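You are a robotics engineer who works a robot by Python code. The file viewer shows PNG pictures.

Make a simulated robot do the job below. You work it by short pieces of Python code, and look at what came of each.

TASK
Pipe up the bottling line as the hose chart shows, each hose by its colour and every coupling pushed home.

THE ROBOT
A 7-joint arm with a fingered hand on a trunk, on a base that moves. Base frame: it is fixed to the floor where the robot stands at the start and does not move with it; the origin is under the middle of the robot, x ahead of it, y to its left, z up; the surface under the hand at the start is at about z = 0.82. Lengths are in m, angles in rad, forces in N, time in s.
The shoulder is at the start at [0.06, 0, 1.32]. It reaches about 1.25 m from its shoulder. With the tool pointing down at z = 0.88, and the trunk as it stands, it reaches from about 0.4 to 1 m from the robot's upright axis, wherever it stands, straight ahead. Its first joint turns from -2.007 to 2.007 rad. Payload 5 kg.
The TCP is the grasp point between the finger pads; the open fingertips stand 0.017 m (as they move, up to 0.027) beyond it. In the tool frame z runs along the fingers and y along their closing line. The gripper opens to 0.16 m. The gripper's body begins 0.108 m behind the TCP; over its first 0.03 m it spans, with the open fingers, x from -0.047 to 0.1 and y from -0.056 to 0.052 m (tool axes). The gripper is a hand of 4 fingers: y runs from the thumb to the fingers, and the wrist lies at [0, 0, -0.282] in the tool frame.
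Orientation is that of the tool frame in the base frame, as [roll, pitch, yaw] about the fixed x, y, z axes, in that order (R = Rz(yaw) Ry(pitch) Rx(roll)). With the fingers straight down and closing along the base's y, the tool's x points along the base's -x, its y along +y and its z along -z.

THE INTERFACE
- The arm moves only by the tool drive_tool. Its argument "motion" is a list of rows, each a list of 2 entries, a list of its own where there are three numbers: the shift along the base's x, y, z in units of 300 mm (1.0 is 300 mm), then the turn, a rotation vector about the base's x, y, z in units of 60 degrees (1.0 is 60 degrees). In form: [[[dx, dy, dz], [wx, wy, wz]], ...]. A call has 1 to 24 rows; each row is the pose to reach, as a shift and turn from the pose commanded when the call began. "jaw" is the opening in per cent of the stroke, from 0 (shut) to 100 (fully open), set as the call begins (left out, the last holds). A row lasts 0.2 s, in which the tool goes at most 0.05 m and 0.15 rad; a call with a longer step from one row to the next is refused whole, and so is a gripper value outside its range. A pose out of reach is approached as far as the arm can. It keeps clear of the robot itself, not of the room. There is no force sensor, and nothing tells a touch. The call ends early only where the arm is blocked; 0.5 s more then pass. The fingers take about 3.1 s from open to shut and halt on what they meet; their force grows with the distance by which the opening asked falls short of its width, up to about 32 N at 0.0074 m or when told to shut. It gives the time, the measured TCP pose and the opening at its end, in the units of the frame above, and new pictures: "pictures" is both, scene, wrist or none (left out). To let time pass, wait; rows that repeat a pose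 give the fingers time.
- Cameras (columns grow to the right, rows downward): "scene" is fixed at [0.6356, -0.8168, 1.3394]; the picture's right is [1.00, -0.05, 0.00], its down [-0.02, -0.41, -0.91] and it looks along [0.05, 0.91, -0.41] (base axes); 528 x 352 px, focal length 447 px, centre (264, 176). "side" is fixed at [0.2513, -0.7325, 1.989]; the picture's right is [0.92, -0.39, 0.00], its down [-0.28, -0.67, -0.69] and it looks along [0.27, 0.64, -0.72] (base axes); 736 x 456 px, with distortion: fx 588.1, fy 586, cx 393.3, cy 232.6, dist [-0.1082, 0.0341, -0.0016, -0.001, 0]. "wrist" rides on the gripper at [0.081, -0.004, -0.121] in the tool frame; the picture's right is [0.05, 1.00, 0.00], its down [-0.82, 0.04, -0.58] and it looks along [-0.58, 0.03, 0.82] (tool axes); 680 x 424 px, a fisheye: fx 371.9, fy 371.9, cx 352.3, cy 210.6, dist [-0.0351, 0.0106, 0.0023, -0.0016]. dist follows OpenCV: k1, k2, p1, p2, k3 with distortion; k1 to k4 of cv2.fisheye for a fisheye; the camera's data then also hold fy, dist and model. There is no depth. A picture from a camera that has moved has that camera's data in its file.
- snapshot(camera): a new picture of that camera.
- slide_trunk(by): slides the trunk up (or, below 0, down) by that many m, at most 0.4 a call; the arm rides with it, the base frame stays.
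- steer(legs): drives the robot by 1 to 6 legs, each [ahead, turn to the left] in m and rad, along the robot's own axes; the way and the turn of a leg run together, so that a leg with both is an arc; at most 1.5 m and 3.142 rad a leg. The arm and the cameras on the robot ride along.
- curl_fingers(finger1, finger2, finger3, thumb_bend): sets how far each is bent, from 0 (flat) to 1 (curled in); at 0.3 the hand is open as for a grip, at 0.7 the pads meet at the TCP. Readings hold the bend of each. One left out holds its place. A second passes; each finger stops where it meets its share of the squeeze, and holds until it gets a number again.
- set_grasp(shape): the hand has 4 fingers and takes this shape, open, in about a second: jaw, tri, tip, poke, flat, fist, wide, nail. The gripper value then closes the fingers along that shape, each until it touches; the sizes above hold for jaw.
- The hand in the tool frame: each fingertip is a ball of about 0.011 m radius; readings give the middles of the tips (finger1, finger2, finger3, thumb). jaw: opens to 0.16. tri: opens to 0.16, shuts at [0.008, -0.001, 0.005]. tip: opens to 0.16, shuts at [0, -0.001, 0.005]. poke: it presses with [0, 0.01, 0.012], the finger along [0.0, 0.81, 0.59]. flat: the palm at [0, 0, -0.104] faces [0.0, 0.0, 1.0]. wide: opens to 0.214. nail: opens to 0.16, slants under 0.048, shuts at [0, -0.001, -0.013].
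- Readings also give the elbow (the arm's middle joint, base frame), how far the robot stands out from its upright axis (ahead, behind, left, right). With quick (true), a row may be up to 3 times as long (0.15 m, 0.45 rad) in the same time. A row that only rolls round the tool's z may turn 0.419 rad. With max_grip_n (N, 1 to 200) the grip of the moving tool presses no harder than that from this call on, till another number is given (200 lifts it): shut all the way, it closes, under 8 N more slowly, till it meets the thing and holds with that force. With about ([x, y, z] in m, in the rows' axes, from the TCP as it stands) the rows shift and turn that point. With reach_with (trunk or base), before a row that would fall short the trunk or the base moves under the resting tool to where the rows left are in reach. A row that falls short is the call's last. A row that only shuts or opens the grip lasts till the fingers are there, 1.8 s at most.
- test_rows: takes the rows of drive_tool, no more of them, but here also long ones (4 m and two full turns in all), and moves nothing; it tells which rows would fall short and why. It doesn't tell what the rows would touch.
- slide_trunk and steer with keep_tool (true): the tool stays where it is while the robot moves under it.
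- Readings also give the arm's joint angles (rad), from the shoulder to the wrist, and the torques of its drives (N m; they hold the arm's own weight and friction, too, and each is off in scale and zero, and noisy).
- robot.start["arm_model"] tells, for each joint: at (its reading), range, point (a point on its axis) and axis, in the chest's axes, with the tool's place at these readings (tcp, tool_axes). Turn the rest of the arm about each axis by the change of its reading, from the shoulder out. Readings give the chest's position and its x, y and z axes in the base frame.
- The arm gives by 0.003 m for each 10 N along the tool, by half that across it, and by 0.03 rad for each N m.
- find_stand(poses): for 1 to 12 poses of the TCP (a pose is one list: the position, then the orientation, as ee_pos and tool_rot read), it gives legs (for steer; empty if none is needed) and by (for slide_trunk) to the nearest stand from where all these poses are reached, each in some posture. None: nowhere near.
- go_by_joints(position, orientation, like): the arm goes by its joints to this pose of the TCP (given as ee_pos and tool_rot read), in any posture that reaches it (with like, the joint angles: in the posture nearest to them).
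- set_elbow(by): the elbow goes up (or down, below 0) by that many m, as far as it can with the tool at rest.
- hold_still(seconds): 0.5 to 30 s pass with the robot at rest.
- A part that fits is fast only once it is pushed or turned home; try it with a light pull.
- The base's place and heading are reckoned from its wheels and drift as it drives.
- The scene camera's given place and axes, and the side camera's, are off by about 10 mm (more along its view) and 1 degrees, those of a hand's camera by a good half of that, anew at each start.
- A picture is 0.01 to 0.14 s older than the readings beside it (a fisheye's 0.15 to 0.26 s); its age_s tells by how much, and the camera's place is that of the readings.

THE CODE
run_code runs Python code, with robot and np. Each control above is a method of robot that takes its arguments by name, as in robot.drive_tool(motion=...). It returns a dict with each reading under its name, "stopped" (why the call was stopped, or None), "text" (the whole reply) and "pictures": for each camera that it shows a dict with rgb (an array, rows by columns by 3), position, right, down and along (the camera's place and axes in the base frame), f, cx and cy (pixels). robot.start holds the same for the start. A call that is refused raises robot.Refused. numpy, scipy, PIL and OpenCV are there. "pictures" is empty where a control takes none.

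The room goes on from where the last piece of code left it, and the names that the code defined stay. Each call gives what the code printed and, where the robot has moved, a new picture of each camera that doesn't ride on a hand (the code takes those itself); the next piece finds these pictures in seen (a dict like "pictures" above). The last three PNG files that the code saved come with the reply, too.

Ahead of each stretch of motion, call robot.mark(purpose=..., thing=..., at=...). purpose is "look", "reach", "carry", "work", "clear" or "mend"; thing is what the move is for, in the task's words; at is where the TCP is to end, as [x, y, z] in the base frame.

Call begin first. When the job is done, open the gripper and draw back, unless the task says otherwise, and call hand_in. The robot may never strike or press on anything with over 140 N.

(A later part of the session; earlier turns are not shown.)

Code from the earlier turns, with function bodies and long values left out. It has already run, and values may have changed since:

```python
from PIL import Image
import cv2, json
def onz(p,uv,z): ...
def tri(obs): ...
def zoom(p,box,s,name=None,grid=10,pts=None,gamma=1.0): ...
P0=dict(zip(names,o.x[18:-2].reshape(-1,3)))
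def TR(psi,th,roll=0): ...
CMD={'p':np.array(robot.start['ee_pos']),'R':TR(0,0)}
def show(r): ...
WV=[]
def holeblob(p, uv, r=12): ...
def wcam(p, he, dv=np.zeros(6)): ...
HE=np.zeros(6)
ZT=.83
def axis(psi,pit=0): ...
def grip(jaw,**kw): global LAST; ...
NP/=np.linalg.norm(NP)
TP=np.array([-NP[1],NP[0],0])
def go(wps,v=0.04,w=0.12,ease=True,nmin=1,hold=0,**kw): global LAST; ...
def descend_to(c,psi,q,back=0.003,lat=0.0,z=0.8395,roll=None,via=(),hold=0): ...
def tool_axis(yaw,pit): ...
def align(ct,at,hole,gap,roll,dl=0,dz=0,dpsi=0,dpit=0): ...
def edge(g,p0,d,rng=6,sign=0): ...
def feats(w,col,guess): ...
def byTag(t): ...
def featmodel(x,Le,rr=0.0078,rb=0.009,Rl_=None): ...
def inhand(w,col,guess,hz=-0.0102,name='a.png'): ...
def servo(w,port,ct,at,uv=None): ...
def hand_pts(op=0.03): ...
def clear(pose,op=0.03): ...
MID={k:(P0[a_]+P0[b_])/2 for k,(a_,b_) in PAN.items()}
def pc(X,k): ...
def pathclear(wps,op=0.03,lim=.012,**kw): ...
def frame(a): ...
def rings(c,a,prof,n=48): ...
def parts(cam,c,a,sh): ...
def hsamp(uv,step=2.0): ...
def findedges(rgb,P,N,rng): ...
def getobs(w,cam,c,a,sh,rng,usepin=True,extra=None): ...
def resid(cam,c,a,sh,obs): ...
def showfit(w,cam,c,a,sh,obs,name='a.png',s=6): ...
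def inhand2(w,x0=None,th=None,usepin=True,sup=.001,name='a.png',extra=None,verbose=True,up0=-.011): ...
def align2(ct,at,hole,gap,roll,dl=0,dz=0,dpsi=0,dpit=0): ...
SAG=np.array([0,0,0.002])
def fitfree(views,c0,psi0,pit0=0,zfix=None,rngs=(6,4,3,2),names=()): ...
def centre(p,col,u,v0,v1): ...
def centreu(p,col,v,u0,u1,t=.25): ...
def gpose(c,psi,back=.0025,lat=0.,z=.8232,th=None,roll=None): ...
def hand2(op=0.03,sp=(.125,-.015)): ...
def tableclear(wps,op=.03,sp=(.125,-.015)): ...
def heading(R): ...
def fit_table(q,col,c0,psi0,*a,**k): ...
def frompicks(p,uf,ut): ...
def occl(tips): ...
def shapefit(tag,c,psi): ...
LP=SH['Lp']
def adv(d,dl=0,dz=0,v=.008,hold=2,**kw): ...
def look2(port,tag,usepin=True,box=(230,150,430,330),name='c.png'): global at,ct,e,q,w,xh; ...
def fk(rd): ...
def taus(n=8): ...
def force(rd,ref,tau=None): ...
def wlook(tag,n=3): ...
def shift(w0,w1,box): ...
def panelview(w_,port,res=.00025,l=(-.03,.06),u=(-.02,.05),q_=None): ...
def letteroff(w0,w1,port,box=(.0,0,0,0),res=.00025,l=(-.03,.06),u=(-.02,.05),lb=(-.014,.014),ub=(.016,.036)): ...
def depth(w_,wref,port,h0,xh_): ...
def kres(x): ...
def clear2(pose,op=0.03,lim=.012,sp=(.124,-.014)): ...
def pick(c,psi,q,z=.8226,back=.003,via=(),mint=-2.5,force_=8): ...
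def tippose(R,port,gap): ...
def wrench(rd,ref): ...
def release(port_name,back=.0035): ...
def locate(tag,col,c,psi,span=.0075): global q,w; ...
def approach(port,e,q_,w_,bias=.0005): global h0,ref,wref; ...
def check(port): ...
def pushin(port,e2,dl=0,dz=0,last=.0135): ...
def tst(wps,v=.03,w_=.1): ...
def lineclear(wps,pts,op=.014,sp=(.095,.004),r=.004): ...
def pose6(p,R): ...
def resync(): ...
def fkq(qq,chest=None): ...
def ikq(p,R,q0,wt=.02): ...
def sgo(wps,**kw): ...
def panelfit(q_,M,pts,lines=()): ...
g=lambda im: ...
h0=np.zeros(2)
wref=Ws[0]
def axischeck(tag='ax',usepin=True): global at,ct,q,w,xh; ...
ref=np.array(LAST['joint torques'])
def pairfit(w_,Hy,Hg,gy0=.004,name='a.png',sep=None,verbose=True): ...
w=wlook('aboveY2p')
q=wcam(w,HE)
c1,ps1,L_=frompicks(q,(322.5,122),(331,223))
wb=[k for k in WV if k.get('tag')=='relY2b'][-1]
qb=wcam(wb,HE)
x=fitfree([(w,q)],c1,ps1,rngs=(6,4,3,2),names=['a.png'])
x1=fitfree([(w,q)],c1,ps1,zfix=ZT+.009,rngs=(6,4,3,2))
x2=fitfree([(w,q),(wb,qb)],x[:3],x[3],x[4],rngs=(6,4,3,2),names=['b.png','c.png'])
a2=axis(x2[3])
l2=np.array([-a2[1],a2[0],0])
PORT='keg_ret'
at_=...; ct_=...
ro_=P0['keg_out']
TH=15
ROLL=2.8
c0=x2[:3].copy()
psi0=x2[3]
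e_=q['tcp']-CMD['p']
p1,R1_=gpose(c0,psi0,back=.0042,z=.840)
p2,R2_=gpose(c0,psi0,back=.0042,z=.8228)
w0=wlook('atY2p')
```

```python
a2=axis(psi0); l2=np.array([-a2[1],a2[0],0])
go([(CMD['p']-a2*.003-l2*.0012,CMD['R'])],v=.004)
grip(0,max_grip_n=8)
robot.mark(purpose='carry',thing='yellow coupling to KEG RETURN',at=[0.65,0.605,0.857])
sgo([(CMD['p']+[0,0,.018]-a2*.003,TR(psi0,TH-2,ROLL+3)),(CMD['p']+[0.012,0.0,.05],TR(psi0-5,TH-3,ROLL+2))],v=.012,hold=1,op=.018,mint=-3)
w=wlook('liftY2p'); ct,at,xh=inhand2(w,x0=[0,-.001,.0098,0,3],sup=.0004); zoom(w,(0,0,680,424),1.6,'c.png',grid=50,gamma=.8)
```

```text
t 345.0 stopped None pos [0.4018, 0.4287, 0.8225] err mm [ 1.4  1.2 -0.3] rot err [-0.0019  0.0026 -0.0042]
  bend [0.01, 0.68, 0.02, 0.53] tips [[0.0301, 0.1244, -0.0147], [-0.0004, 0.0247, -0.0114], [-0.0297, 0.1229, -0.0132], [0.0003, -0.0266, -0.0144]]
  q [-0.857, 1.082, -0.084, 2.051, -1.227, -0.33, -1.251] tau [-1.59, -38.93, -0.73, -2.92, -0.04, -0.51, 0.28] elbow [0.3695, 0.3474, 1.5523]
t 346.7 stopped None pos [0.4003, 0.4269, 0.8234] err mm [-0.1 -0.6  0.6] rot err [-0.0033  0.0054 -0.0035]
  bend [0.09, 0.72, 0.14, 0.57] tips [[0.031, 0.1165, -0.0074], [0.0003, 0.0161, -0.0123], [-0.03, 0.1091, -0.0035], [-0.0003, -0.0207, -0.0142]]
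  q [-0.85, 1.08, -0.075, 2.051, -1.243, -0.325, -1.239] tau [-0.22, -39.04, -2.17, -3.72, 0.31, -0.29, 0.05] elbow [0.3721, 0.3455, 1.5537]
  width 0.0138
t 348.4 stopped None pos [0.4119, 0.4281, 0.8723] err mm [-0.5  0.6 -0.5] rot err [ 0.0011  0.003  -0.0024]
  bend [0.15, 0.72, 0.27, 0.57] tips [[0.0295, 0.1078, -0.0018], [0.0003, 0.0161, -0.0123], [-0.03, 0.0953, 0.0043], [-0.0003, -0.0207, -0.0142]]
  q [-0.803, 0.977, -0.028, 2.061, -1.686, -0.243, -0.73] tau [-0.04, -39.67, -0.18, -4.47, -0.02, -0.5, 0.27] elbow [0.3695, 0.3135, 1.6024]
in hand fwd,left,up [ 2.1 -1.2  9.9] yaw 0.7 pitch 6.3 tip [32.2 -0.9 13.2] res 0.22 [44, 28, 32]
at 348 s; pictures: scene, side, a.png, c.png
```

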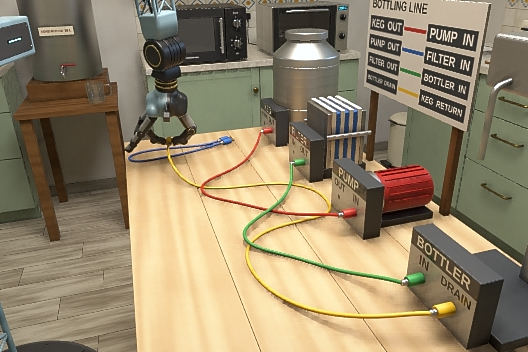

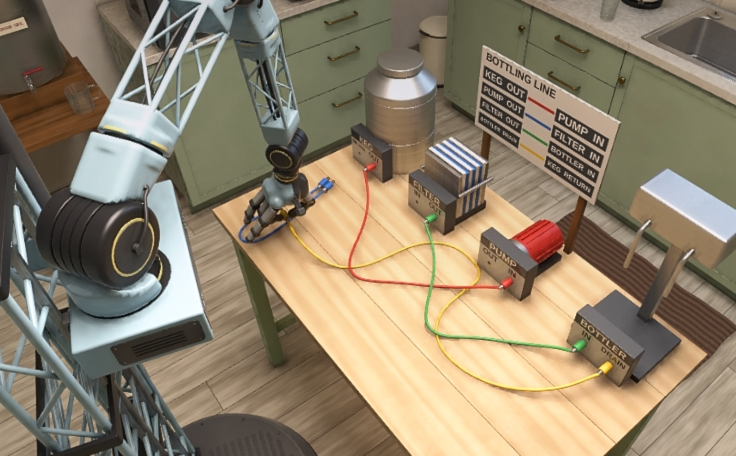

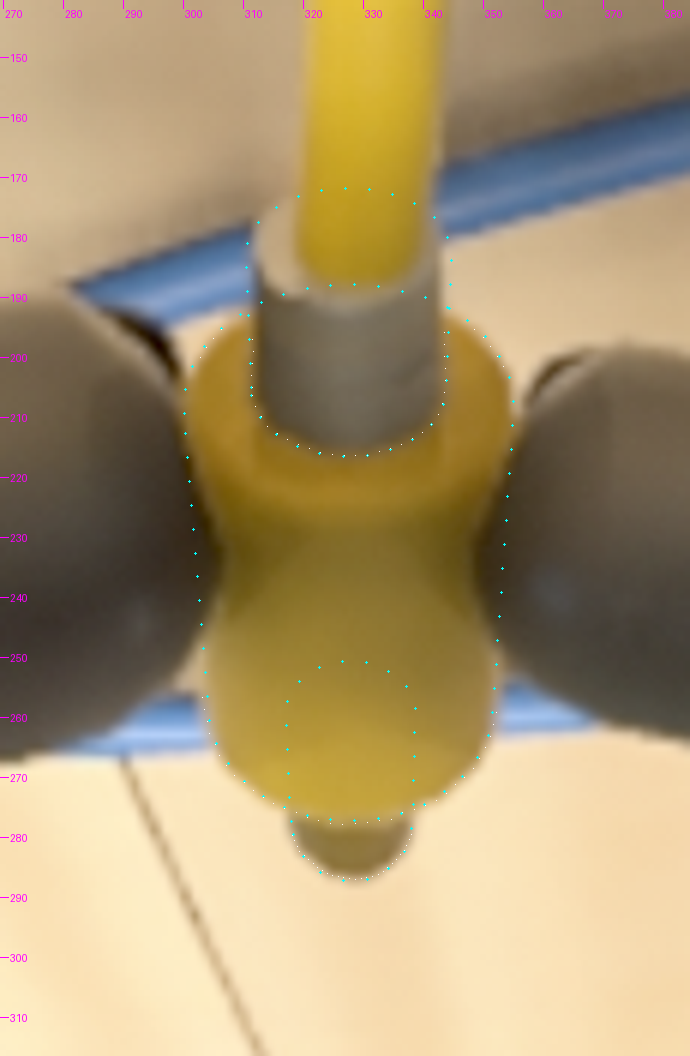

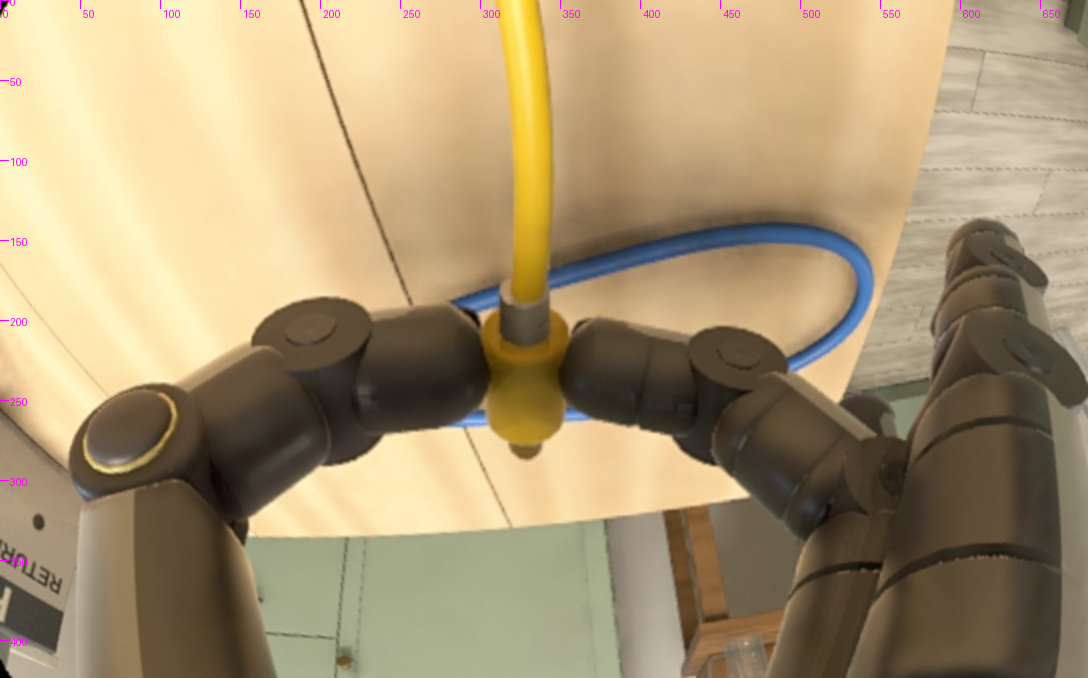

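```python
RO=-10
pF,RF=align2(ct,at,P0[PORT],0.075,-6,dz=.016); pF=pF+SAG*.5
wps=[(np.array([0.49,0.52,0.882]),TR(55,10,0)),(pF,RF)]
print(tst(wps+[align2(ct,at,P0[PORT],-LP-.008,RO)]))
sgo(wps,op=.014,sp=(.095,.004),v=.022,w=.085,hold=1,turn=100,max_grip_n=24)
LAST=robot.curl_fingers(finger1=0,finger3=0); show(LAST)
wF=wlook('farY2'); xh[2]=.0098; ct,at,xh=inhand2(wF,xh,sup=.0003); e,a,q=servo(wF,PORT,ct,at); zoom(wF,(0,0,680,424),1.6,'c.png',grid=50,gamma=.8)
```

```text
every row is in reach
t 352.4 stopped None pos [0.5962, 0.5939, 0.8705] err mm [ 1.   0.7 -1.4] rot err [ 0.0023 -0.0049 -0.0017]
  bend [0.22, 0.73, 0.26, 0.57] tips [[0.0301, 0.1012, 0.0032], [0.0008, 0.014, -0.0121], [-0.03, 0.0953, 0.0043], [-0.0003, -0.0198, -0.0143]]
  q [-1.398, 1.417, -0.867, 1.344, -2.086, -0.787, 1.642] tau [-1.51, -48.86, -16.96, -4.33, -0.07, 0.34, 0.2] elbow [0.184, 0.4836, 1.4058]
t 353.4 stopped None pos [0.5962, 0.5938, 0.8707] err mm [ 1.   0.6 -1.2] rot err [ 0.0033 -0.0046  0.0024]
  bend [0.05, 0.73, 0.02, 0.57] tips [[0.0299, 0.1191, -0.01], [0.0008, 0.014, -0.0121], [-0.0296, 0.1239, -0.0156], [-0.0003, -0.0198, -0.0143]]
  q [-1.398, 1.415, -0.866, 1.347, -2.084, -0.782, 1.637] tau [-0.58, -47.77, -17.22, -5.65, -0.1, 0.29, 0.16] elbow [0.184, 0.4836, 1.4058]
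in hand fwd,left,up [ 1.3 -1.5  9.9] yaw 0.7 pitch 6.7 tip [31.3 -1.1 13.4] res 0.36 [38, 30, 30]
hole px [333.9819 333.6397] vs map mm [0.6 2.8] | tip: gap 75.2 left -0.8 up 13.9 | yaw 0.2 pitch 0.8
at 353 s; pictures: scene, side, a.png, c.png
```

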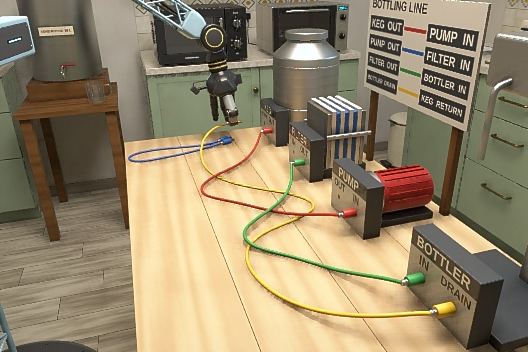

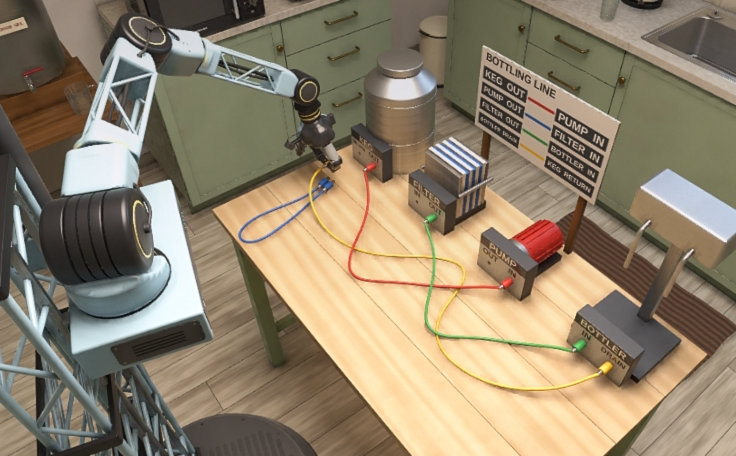

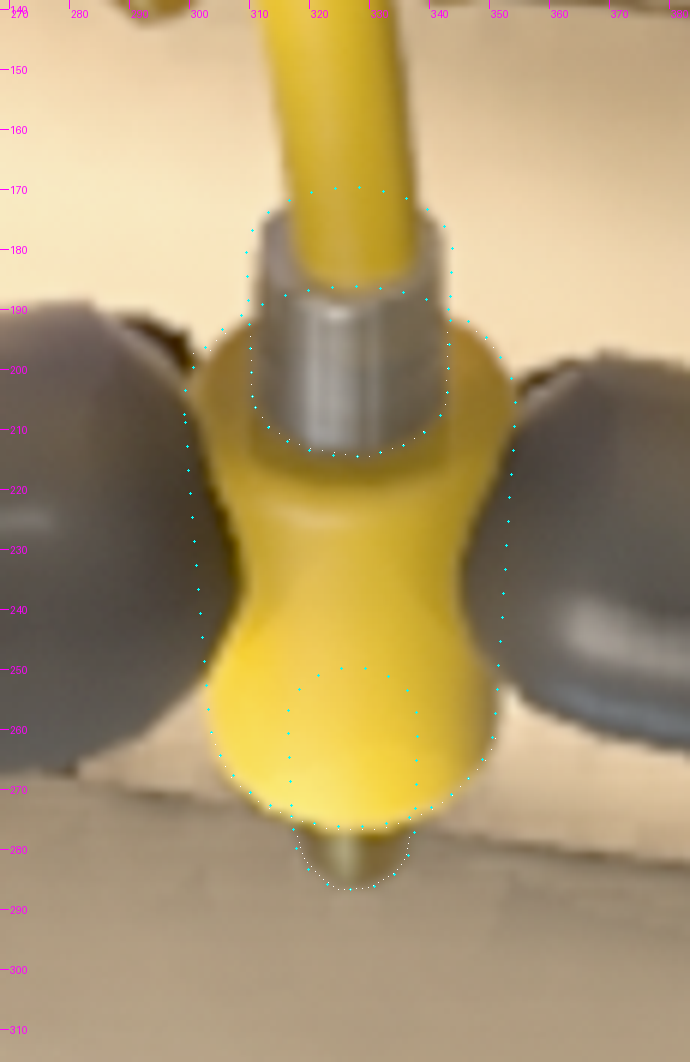

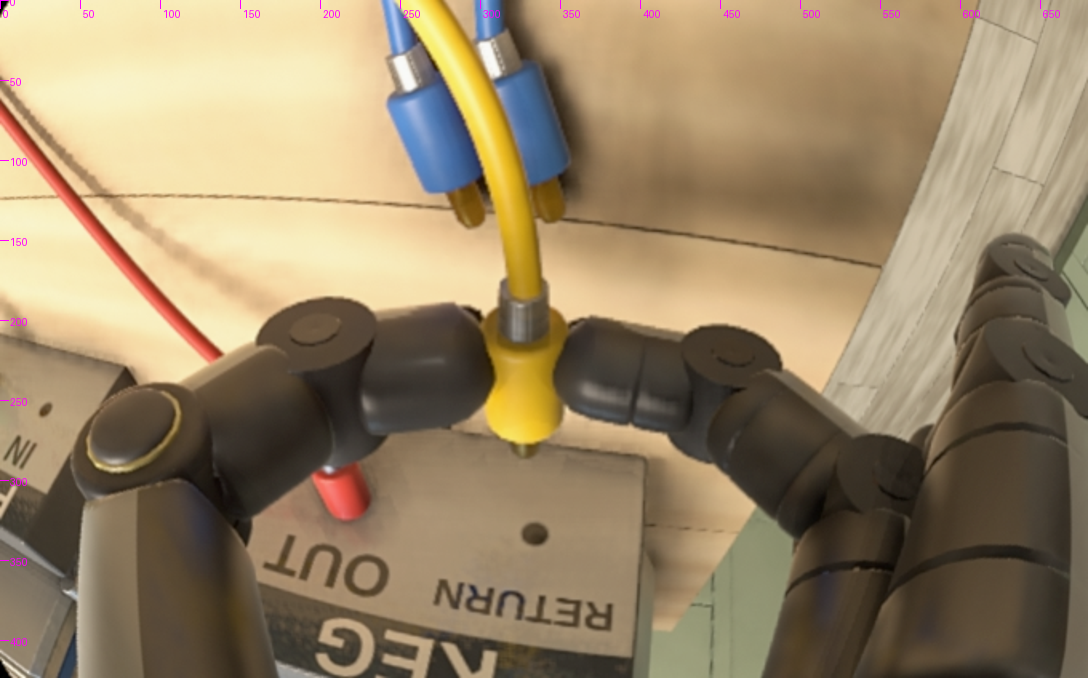

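```python
def stereo(wa,wb,port,lb=(-.022,.022),ub=(.016,.036)):
    Pk=P0[port].copy(); out=[]
    for d in (-.009,-.006,-.003,0,.003,.006,.009):
        P0[port]=Pk+NP*d; o,sc=letteroff(wa,wb,port,lb=lb,ub=ub); out.append([d,*o,sc])
    P0[port]=Pk; out=np.array(out); print(np.round(out*[1e3,1e3,1e3,1],2))
pT,RT=align2(ct,at,P0[PORT],0.024,RO,dz=.001); pT=pT+SAG*.6
print(lineclear([(pT,RT),(pT+NP*.042,RT)],[ro_,ro_-NP*.038],r=.009,op=.014,sp=(.125,-.015)),clear2((pT+NP*.04-SAG*.6,RT),.014))
sgo([(pT,RT)],op=.014,v=.018,w=.06,hold=2)
xh[2]=.0098
w=wlook('preY2'); ct,at,xh=inhand2(w,xh,sup=.0003); e,a,q=servo(w,PORT,ct,at); zoom(w,(0,0,680,424),1.6,'c.png',grid=50,gamma=.8)
stereo(wF,w,PORT)
```

```text
{'thumb': 14} {'keg/f2': 7.0, 'keg/f3': 7.8, 'keg/thumb': 5.9, 'kegbody/box': 11.7}
t 355.1 stopped None pos [0.6462, 0.6068, 0.8557] err mm [ 0.8  1.  -1.3] rot err [-0.0017  0.0007 -0.0004]
  bend [0.04, 0.73, 0.0, 0.57] tips [[0.0302, 0.1211, -0.0105], [0.0008, 0.014, -0.0121], [-0.0294, 0.1266, -0.0172], [0.0, -0.0192, -0.014]]
  q [-1.319, 1.532, -0.941, 1.101, -2.162, -0.918, 1.773] tau [-0.52, -51.39, -16.85, -5.48, -0.12, 0.39, 0.25] elbow [0.2231, 0.4762, 1.3506]
in hand fwd,left,up [ 1.3 -1.4  9.8] yaw 1.0 pitch 7.2 tip [31.2 -0.9 13.6] res 0.21 [37, 30, 32]
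hole px [329.8661 315.2698] vs map mm [1.4 3. ] | tip: gap 23.4 left -1.0 up -1.7 | yaw 0.3 pitch 0.4
[[-9.    1.51  0.25  0.92]
 [-6.    1.28  0.16  0.94]
 [-3.    1.03  0.08  0.95]
 [ 0.    0.8  -0.01  0.96]
 [ 3.    0.58 -0.09  0.96]
 [ 6.    0.35 -0.18  0.96]
 [ 9.    0.13 -0.25  0.96]]
at 355 s; pictures: scene, side, a.png, c.png
```

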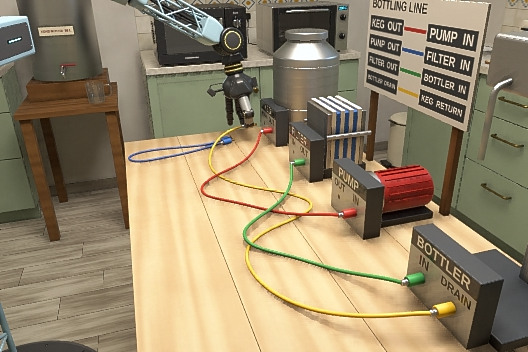

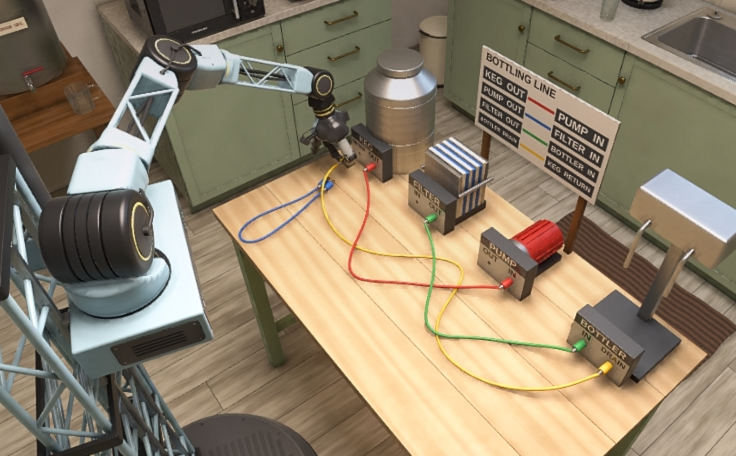

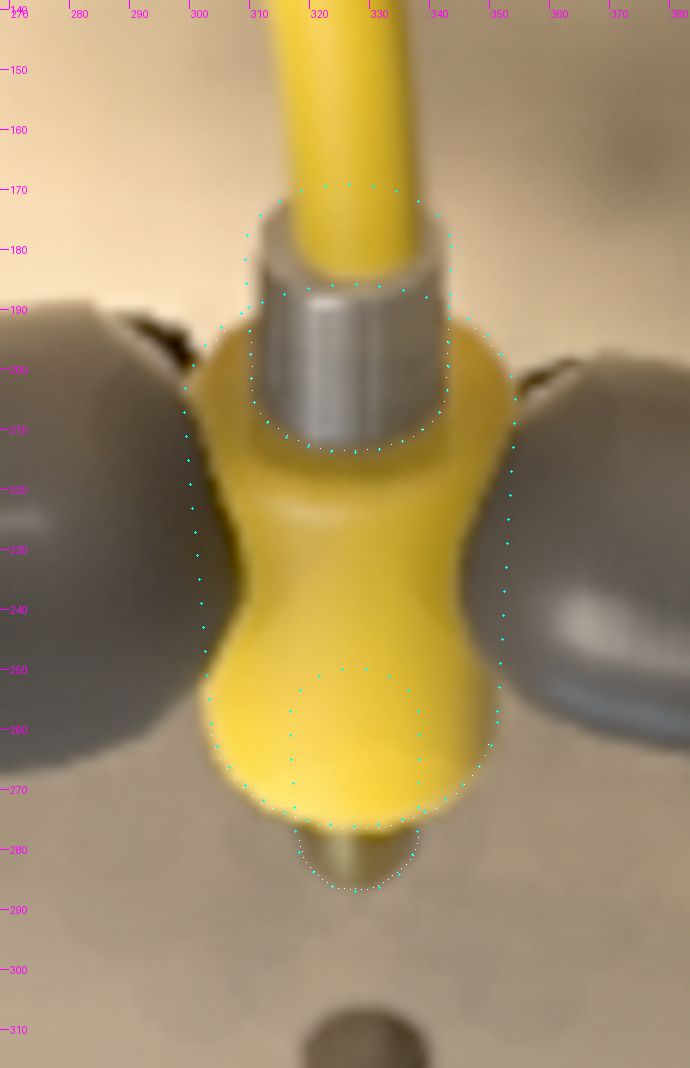

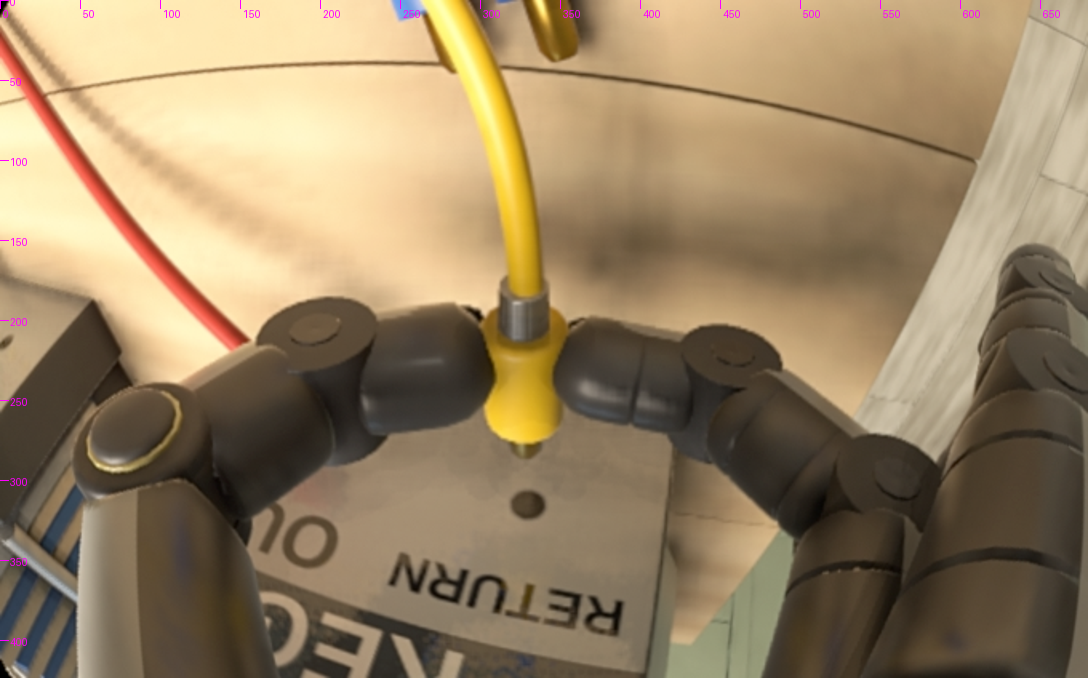

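```python
V={k.get('tag'):k for k in WV[-10:]}
obs=[]
for tg,uv in [('liftY2p',(24,326)),('aboveY2p',(13,326)),('farY2',(334,333.6)),('preY2',(329.9,315.3))]:
    p=V[tg]; h=holeblob(p,np.array(uv,float),7 if 'Y2p' in tg else 13); obs.append((wcam(p,HE),h)); print(tg,h)
X,rs=tri(obs); D=X-P0[PORT]; print('tri',np.round([D@NP*1e3,D@TP*1e3,D[2]*1e3],1),rs)
# scale change of the lettering between far and near
def scalefit(wa,wb,port,ds=np.arange(-.012,.0121,.003),l=(-.10,.04),u=(.012,.06),res=.00025,box=None):
    Pk=P0[port].copy(); out=[]
    for d in ds:
        P0[port]=Pk+NP*d
        A,B=[cv2.GaussianBlur(panelview(k,port,res,l,u).astype(np.float32).mean(2),(0,0),1.) for k in (wa,wb)]
        A=A-cv2.GaussianBlur(A,(0,0),12); B=B-cv2.GaussianBlur(B,(0,0),12)
        W=np.eye(2,3,dtype=np.float32); cc,W=cv2.findTransformECC(A,B,W,cv2.MOTION_AFFINE,(3,100,1e-6),None,3)
        out.append([d*1e3,W[0,0],W[1,1],W[0,1],W[1,0],cc])
    P0[port]=Pk; print(np.round(out,4)); Image.fromarray(np.vstack([panelview(k,port,res,l,u) for k in (wa,wb)])).save('a.png')
scalefit(wF,w,PORT,l=(-.085,.036),u=(.012,.042))
zoom(wF,(180,260,420,350),5,'b.png',grid=10,gamma=.8)
```

```text
liftY2p [ 23.7578 326.1147]
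aboveY2p [ 12.5657 326.5978]
farY2 [333.985  333.6577]
preY2 [329.8605 315.2568]
tri [2.2 0.6 2.5] [array([ 0.8, -0.8]), array([0., 0.]), array([0.1, 1.1]), array([-1.3,  1.1])]
Traceback (most recent call last):
  File "code203", line 16, in <module>
    scalefit(wF,w,PORT,l=(-.085,.036),u=(.012,.042))
    ~~~~~~~~^^^^^^^^^^^^^^^^^^^^^^^^^^^^^^^^^^^^^^^^
  File "code203", line 13, in scalefit
    W=np.eye(2,3,dtype=np.float32); cc,W=cv2.findTransformECC(A,B,W,cv2.MOTION_AFFINE,(3,100,1e-6),None,3)
                                         ~~~~~~~~~~~~~~~~~~~~^^^^^^^^^^^^^^^^^^^^^^^^^^^^^^^^^^^^^^^^^^^^^
cv2.error: OpenCV(4.12.0) /io/opencv/modules/video/src/ecc.cpp:589: error: (-7:Iterations do not converge) The algorithm stopped before its convergence. The correlation is going to be minimized. Images may be uncorrelated or non-overlapped in function 'findTransformECC'
at 355 s; pictures: none, as the robot has not moved
```

```python
Pk=np.array([0.7002,0.6203,0.8646]); print(P0[PORT]); P0[PORT]=Pk.copy()
def spanfit(wa,wb,port,boxes,ds=(-.008,0,.008),l=(-.10,.05),u=(-.02,.06),res=.00025):
    Pk=P0[port].copy(); out=[]
    for d in ds:
        P0[port]=Pk+NP*d
        a,b=[cv2.GaussianBlur(panelview(k,port,res,l,u).astype(np.float32).mean(2),(0,0),1.) for k in (wa,wb)]; row=[]
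        for lb,ub in boxes:
            x0,x1=[int((k-l[0])/res) for k in lb]; y0,y1=[int((k-u[0])/res) for k in ub]; m=14
            r=cv2.matchTemplate(b[y0-m:y1+m,x0-m:x1+m],a[y0:y1,x0:x1],cv2.TM_CCOEFF_NORMED); j,i=np.unravel_index(r.argmax(),r.shape)
            f=lambda u:(u[0]-u[2])/(2*(u[0]-2*u[1]+u[2]))
            try: row+=[(i-m+f(r[j,i-1:i+2]))*res*1e3,(j-m+f(r[j-1:j+2,i]))*res*1e3,r.max()]
            except Exception: row+=[np.nan]*3
        print(d,np.round(row,2))
    P0[port]=Pk; Image.fromarray(np.vstack([panelview(k,port,res,l,u) for k in (wa,wb)])).save('a.png')
spanfit(wF,w,PORT,[((-.072,-.052),(.018,.036)),((-.035,-.02),(.018,.036)),((.018,.036),(.018,.036))])
```

```text
[0.6886 0.6173 0.8646]
-0.008 [3.12 0.55 0.71 1.97 0.32 0.98 0.74 0.15 0.97]
0 [ 1.49  0.14  0.98  1.07  0.08  0.97  0.51 -0.08  0.98]
0.008 [ 0.03 -0.14  0.99  0.18 -0.05  0.97  0.32 -0.34  0.96]
at 355 s; pictures: a.png
```

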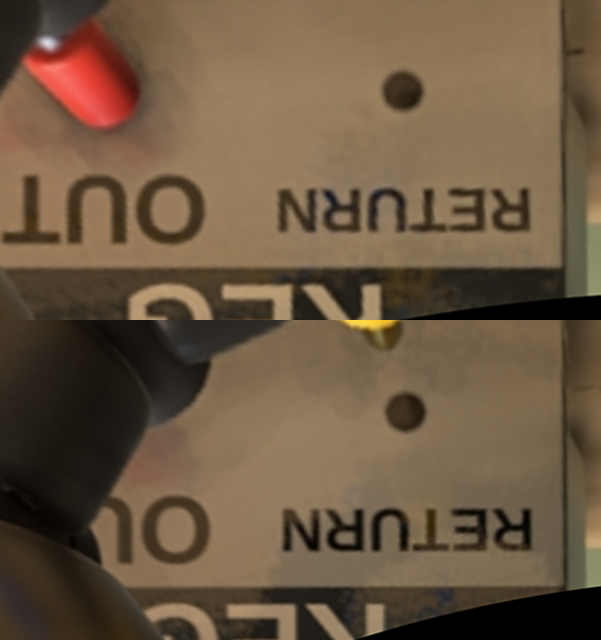

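```python
P0[PORT]=Pk+NP*.0035; MID['keg']=MID['keg']+NP*.002
e,a,q=servo(w,PORT,ct,at)
robot.mark(purpose='work',thing='push yellow coupling into KEG RETURN',at=[float(k) for k in CMD['p']+NP*.043])
tau0=np.array(LAST['joint torques']); xh[2]=.0098
e2=approach(PORT,e,q,w,bias=.0002); print('F',force(LAST,tau0))
```

```text
hole px [329.8663 315.2576] vs map mm [0.9 1. ] | tip: gap 26.9 left -0.5 up 0.2 | yaw 0.3 pitch 0.4
t 356.7 stopped None pos [0.6681, 0.612, 0.8554] err mm [-0.3 -0.4 -1.6] rot err [-0.0017  0.0007 -0.0004]
  bend [0.04, 0.73, 0.0, 0.57] tips [[0.0302, 0.1211, -0.0105], [0.0008, 0.014, -0.0121], [-0.0294, 0.1266, -0.0172], [0.0, -0.0192, -0.014]]
  q [-1.272, 1.559, -0.958, 1.011, -2.173, -0.956, 1.799] tau [-0.56, -50.72, -15.45, -4.96, -0.23, 0.34, 0.29] elbow [0.2451, 0.4691, 1.3383]
in hand fwd,left,up [ 1.5 -1.4  9.6] yaw 1.0 pitch 8.3 tip [31.4 -0.9 14. ] res 0.24 [39, 33, 30]
by map: gap 4.1 left 0.3 up 2.1
pin vs seen hole: gap 4.1 left 0.2 up 1.5 (match 0.96)
F [-0.1 -0.4 -1.2]
at 357 s; pictures: scene, side, c.png
```

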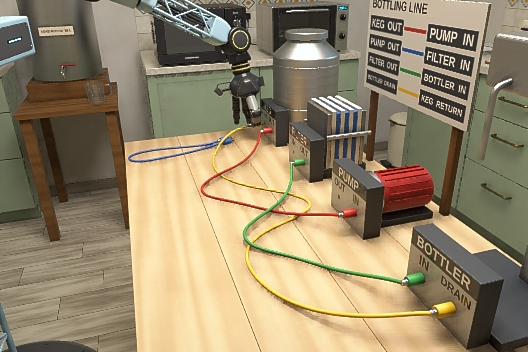

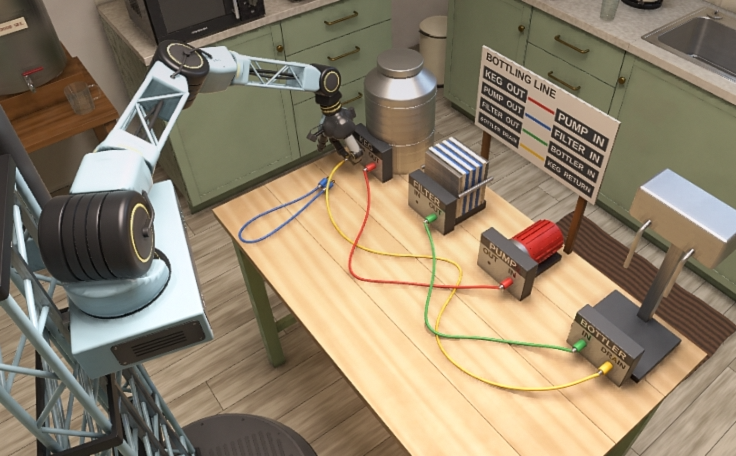

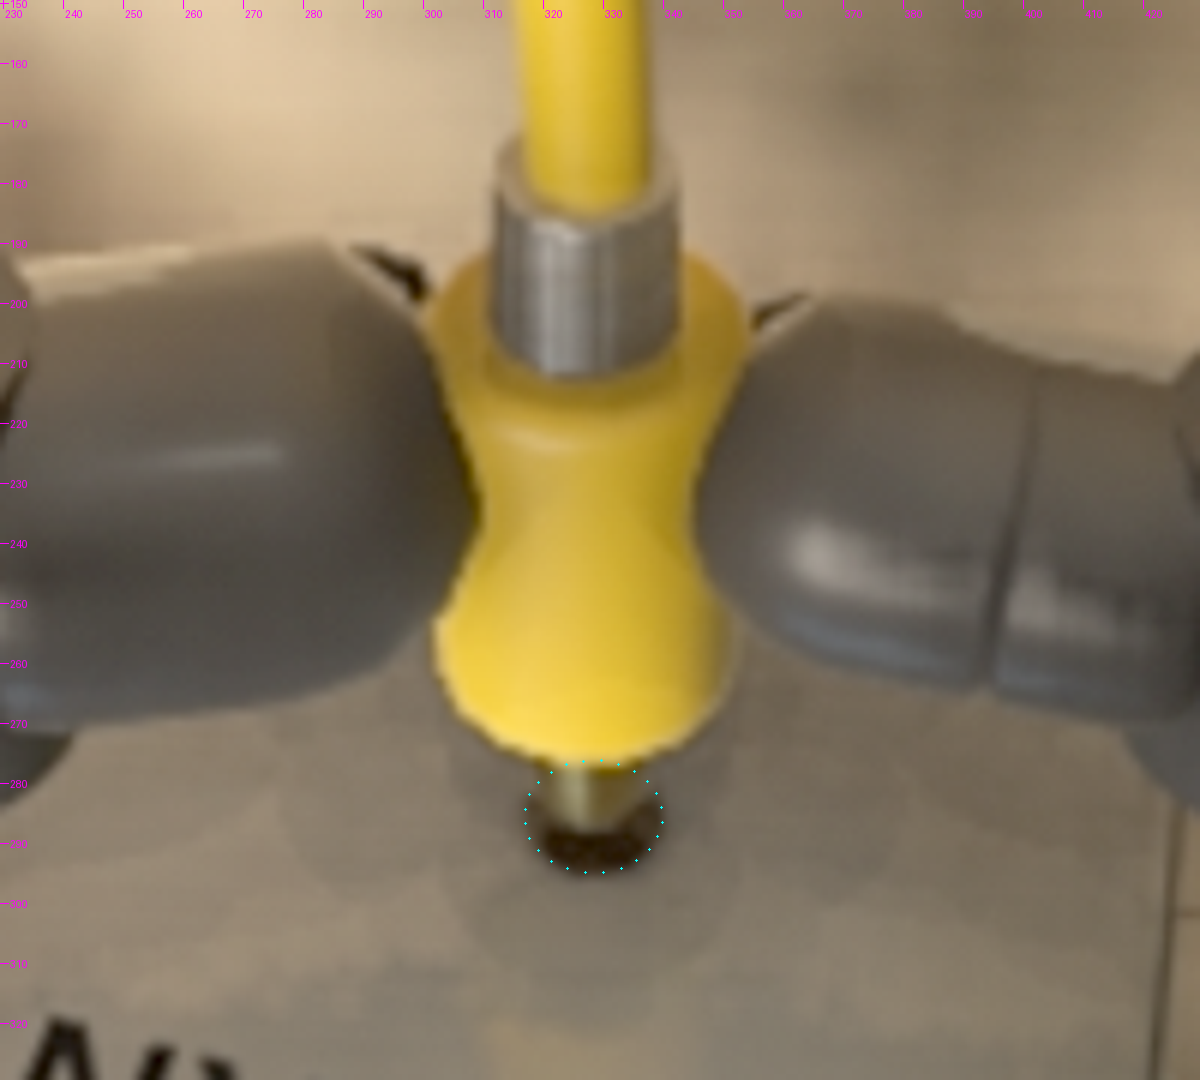

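```python
ref=.5*(ref+tau0)
adv(.011,dz=-.0009,v=.0035,hold=0); F=force(LAST,ref); print('F',F)
C,T=axischeck(usepin=False)
```

```text
t 358.2 stopped None pos [0.6764, 0.6155, 0.8558] err mm [-2.7  0.3 -0.3] rot err [-0.0017  0.0007 -0.0024]
  bend [0.04, 0.73, 0.0, 0.57] tips [[0.0302, 0.1211, -0.0105], [0.0008, 0.014, -0.0121], [-0.0294, 0.1266, -0.0172], [0.0, -0.0192, -0.014]]
  q [-1.251, 1.573, -0.965, 0.967, -2.176, -0.972, 1.813] tau [0.28, -52.76, -18.37, -5.78, -0.25, 1.78, 0.23] elbow [0.2558, 0.4654, 1.3329]
F [4.9 0.9 0.1]
in hand fwd,left,up [ 2.1 -1.6  9.4] yaw 0.4 pitch 10.7 tip [31.8 -1.4 15. ] res 0.02 [37, 0, 30]
by map: gap -5.3 left 1.8 up 2.4
  centre n,y,up [-24.8  -0.3  -0.6] tip [ 5.3 -0.2  1.4] cmd-tcp [ 2.7 -1.3  0.1] match 0.94
at 358 s; pictures: scene, side, c.png
```

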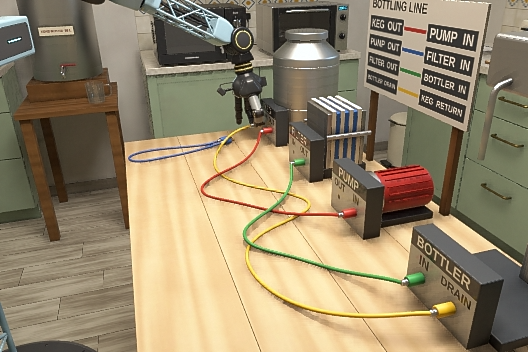

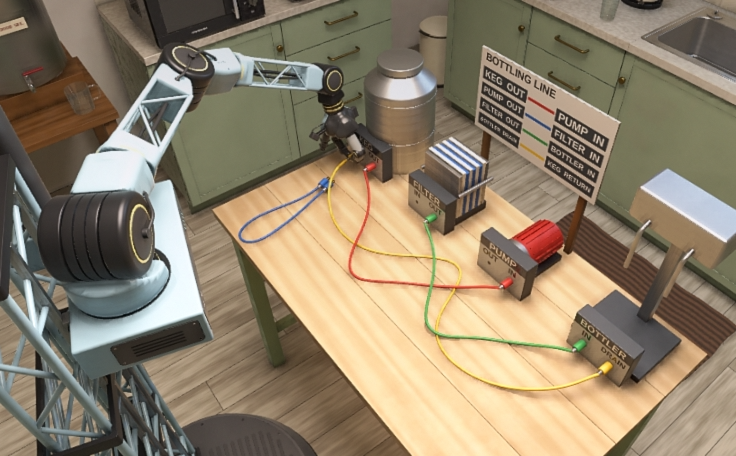

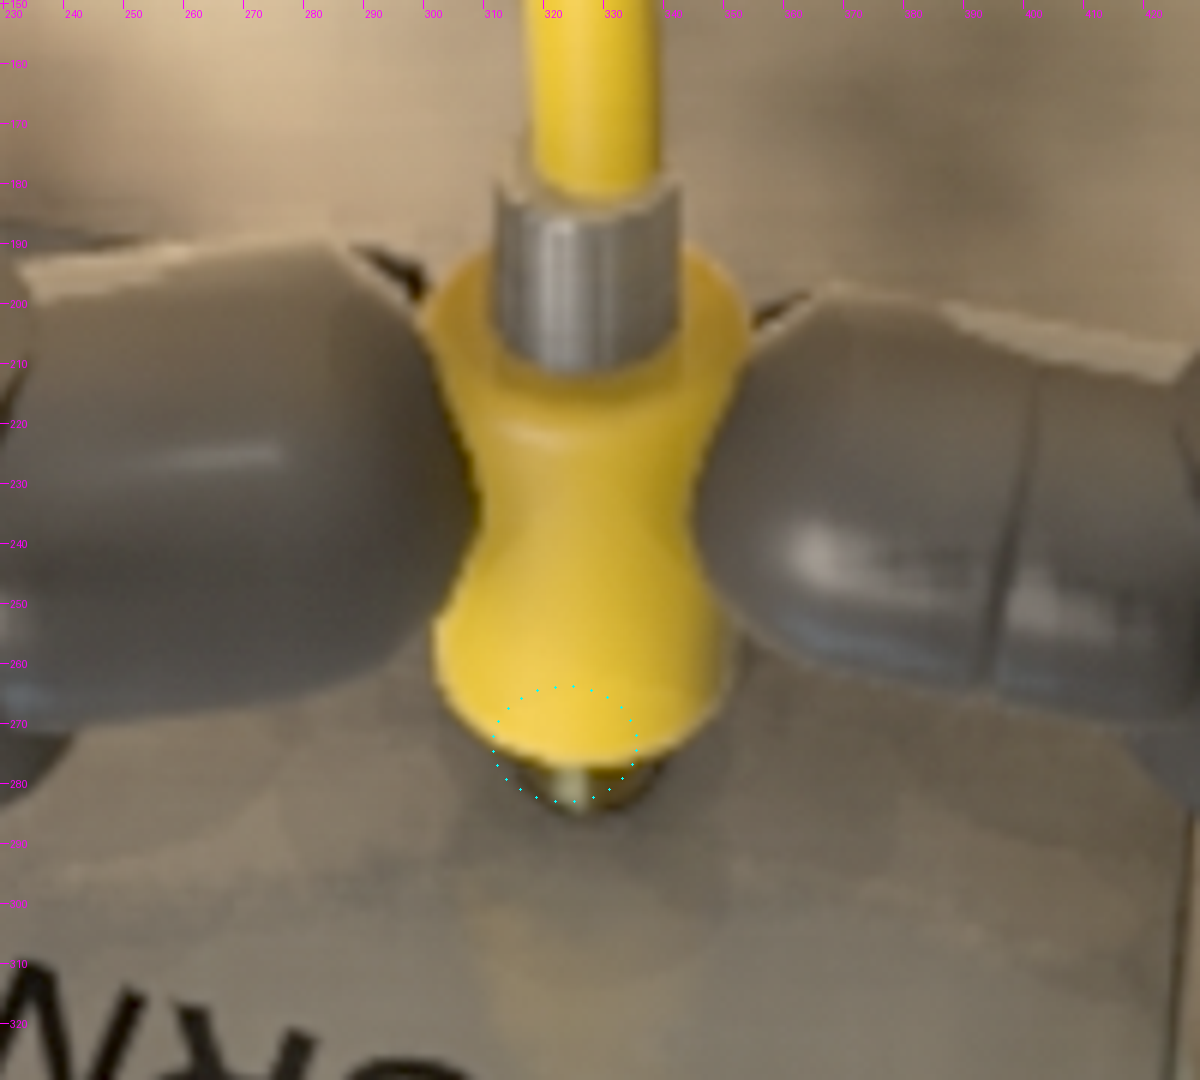

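```python
adv(.0145,dz=.0007,dl=.0004,v=.0035); print('F',force(LAST,ref))
C,T=axischeck(usepin=False); depth(w,wref,PORT,h0,xh); zoom(w,(0,0,680,424),1.6,'a.png',grid=50,gamma=.8)
```

```text
t 359.9 stopped None pos [0.6876, 0.6196, 0.8561] err mm [-5.4  0.4 -0.7] rot err [ 0.0002  0.0013 -0.0041]
  bend [0.04, 0.73, 0.0, 0.57] tips [[0.0302, 0.1211, -0.0105], [0.0008, 0.014, -0.0121], [-0.0294, 0.1266, -0.0172], [0.0, -0.0192, -0.014]]
  q [-1.225, 1.587, -0.976, 0.915, -2.182, -0.993, 1.831] tau [4.14, -56.29, -23.04, -7.37, -0.5, 5.51, 0.31] elbow [0.267, 0.4582, 1.3251]
F [18.2  2.8 -1.3]
in hand fwd,left,up [ 0.5 -1.7  9.8] yaw 0.1 pitch 8.3 tip [30.4 -1.6 14.1] res 0.02 [37, 0, 32]
by map: gap -15.2 left 1.9 up 2.3
  centre n,y,up [-15.    0.2   1.1] tip [15.2  0.2  1.9] cmd-tcp [ 6.  -1.4  0.2] match 0.79
body front to panel -0.8 mm (ray shift -2.3, match 0.79)
at 360 s; pictures: scene, side, c.png, a.png
```

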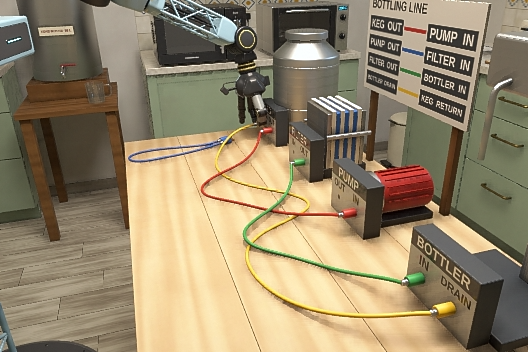

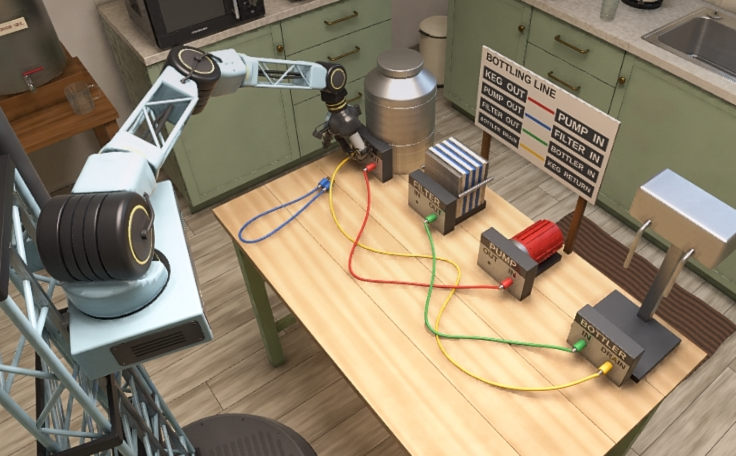

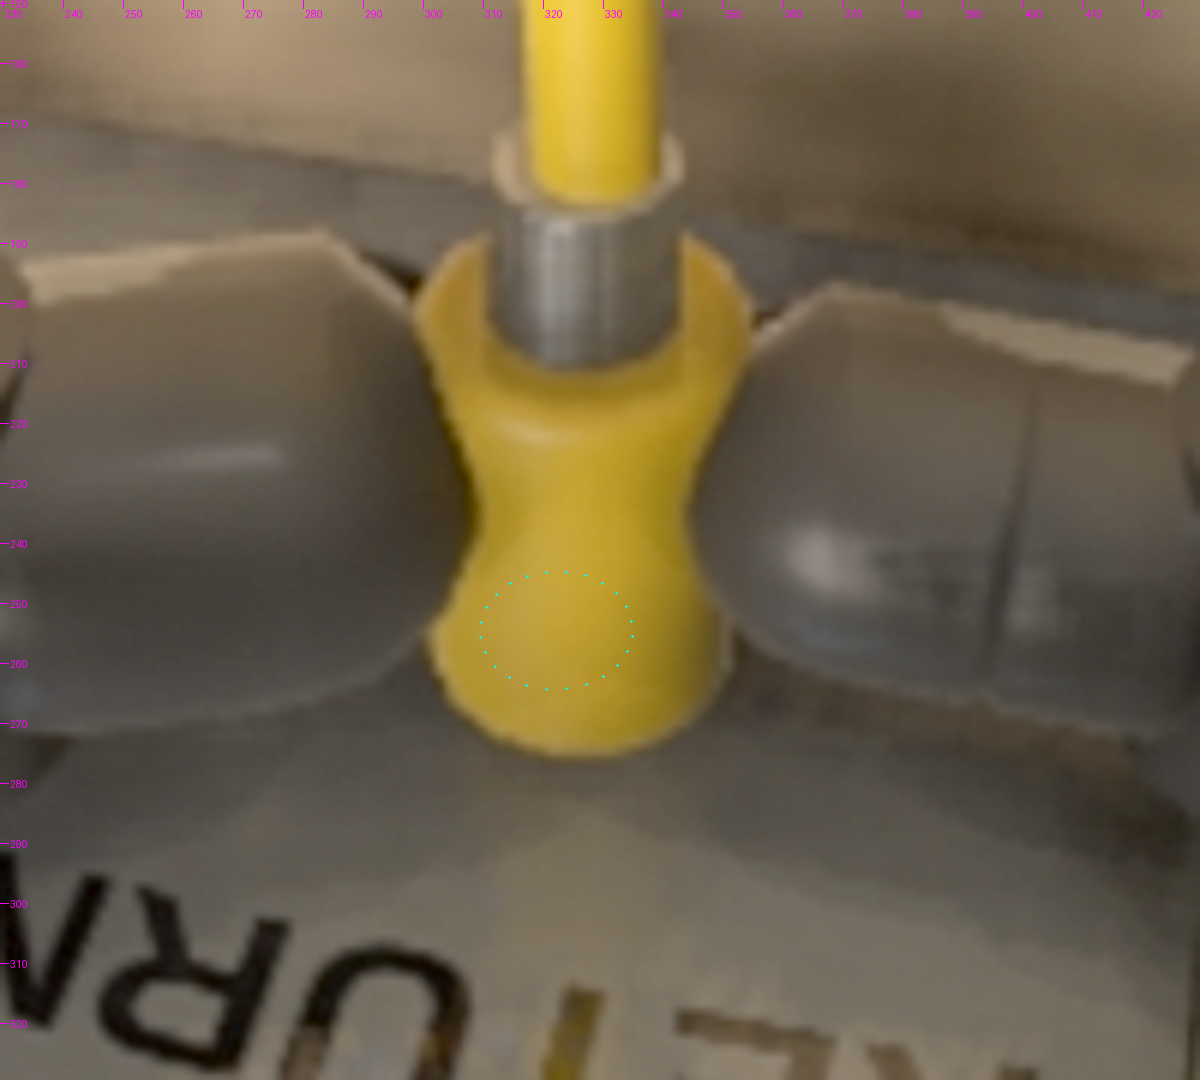

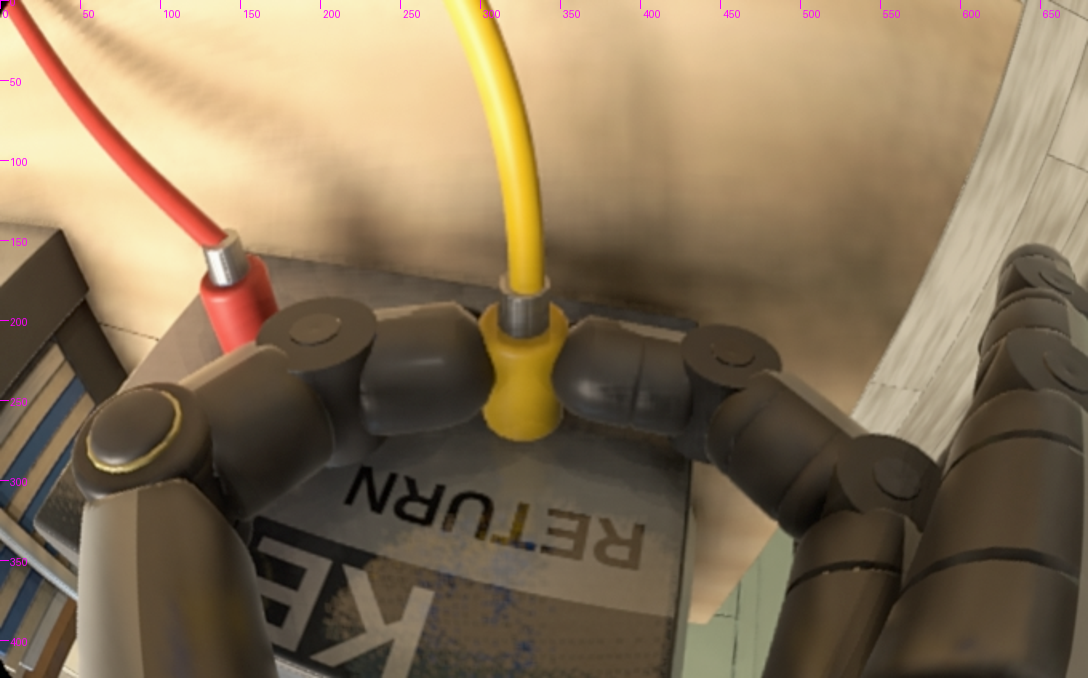

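```python
adv(-.0088,v=.004,hold=1); print('F',force(LAST,ref))
w=wlook('pull'); xh[2]=.0098; ct,at,xh=inhand2(w,xh,sup=.0004,usepin=False,name=None); depth(w,wref,PORT,h0,xh)
_=pairfit(w,P0[PORT],P0[PORT]-TP*.0755,gy0=0)
```

```text
t 361.0 stopped None pos [0.6851, 0.618, 0.8564] err mm [ 0.6  1.  -0.4] rot err [ 0.0027 -0.0002 -0.0028]
  bend [0.04, 0.73, 0.0, 0.57] tips [[0.0302, 0.1211, -0.0105], [0.0008, 0.014, -0.0121], [-0.0294, 0.1266, -0.0172], [0.0, -0.0192, -0.014]]
  q [-1.234, 1.581, -0.974, 0.929, -2.18, -0.988, 1.824] tau [-1.22, -51.47, -14.04, -4.76, -0.22, -0.91, 0.38] elbow [0.2625, 0.4555, 1.3283]
F [-4.6 -0.9  1.9]
in hand fwd,left,up [ 1.4 -1.5  9.6] yaw 0.3 pitch 8.0 tip [31.3 -1.4 13.8] res 0.20 [38, 0, 31]
body front to panel -0.6 mm (ray shift -2.8, match 0.81)
panel offset [-2.   0.9  1.6] gap -1.1 angles [ 0.2  1.5 -0.8  0.8] [37, 48]
at 361 s; pictures: scene, side, a.png, b.png
```

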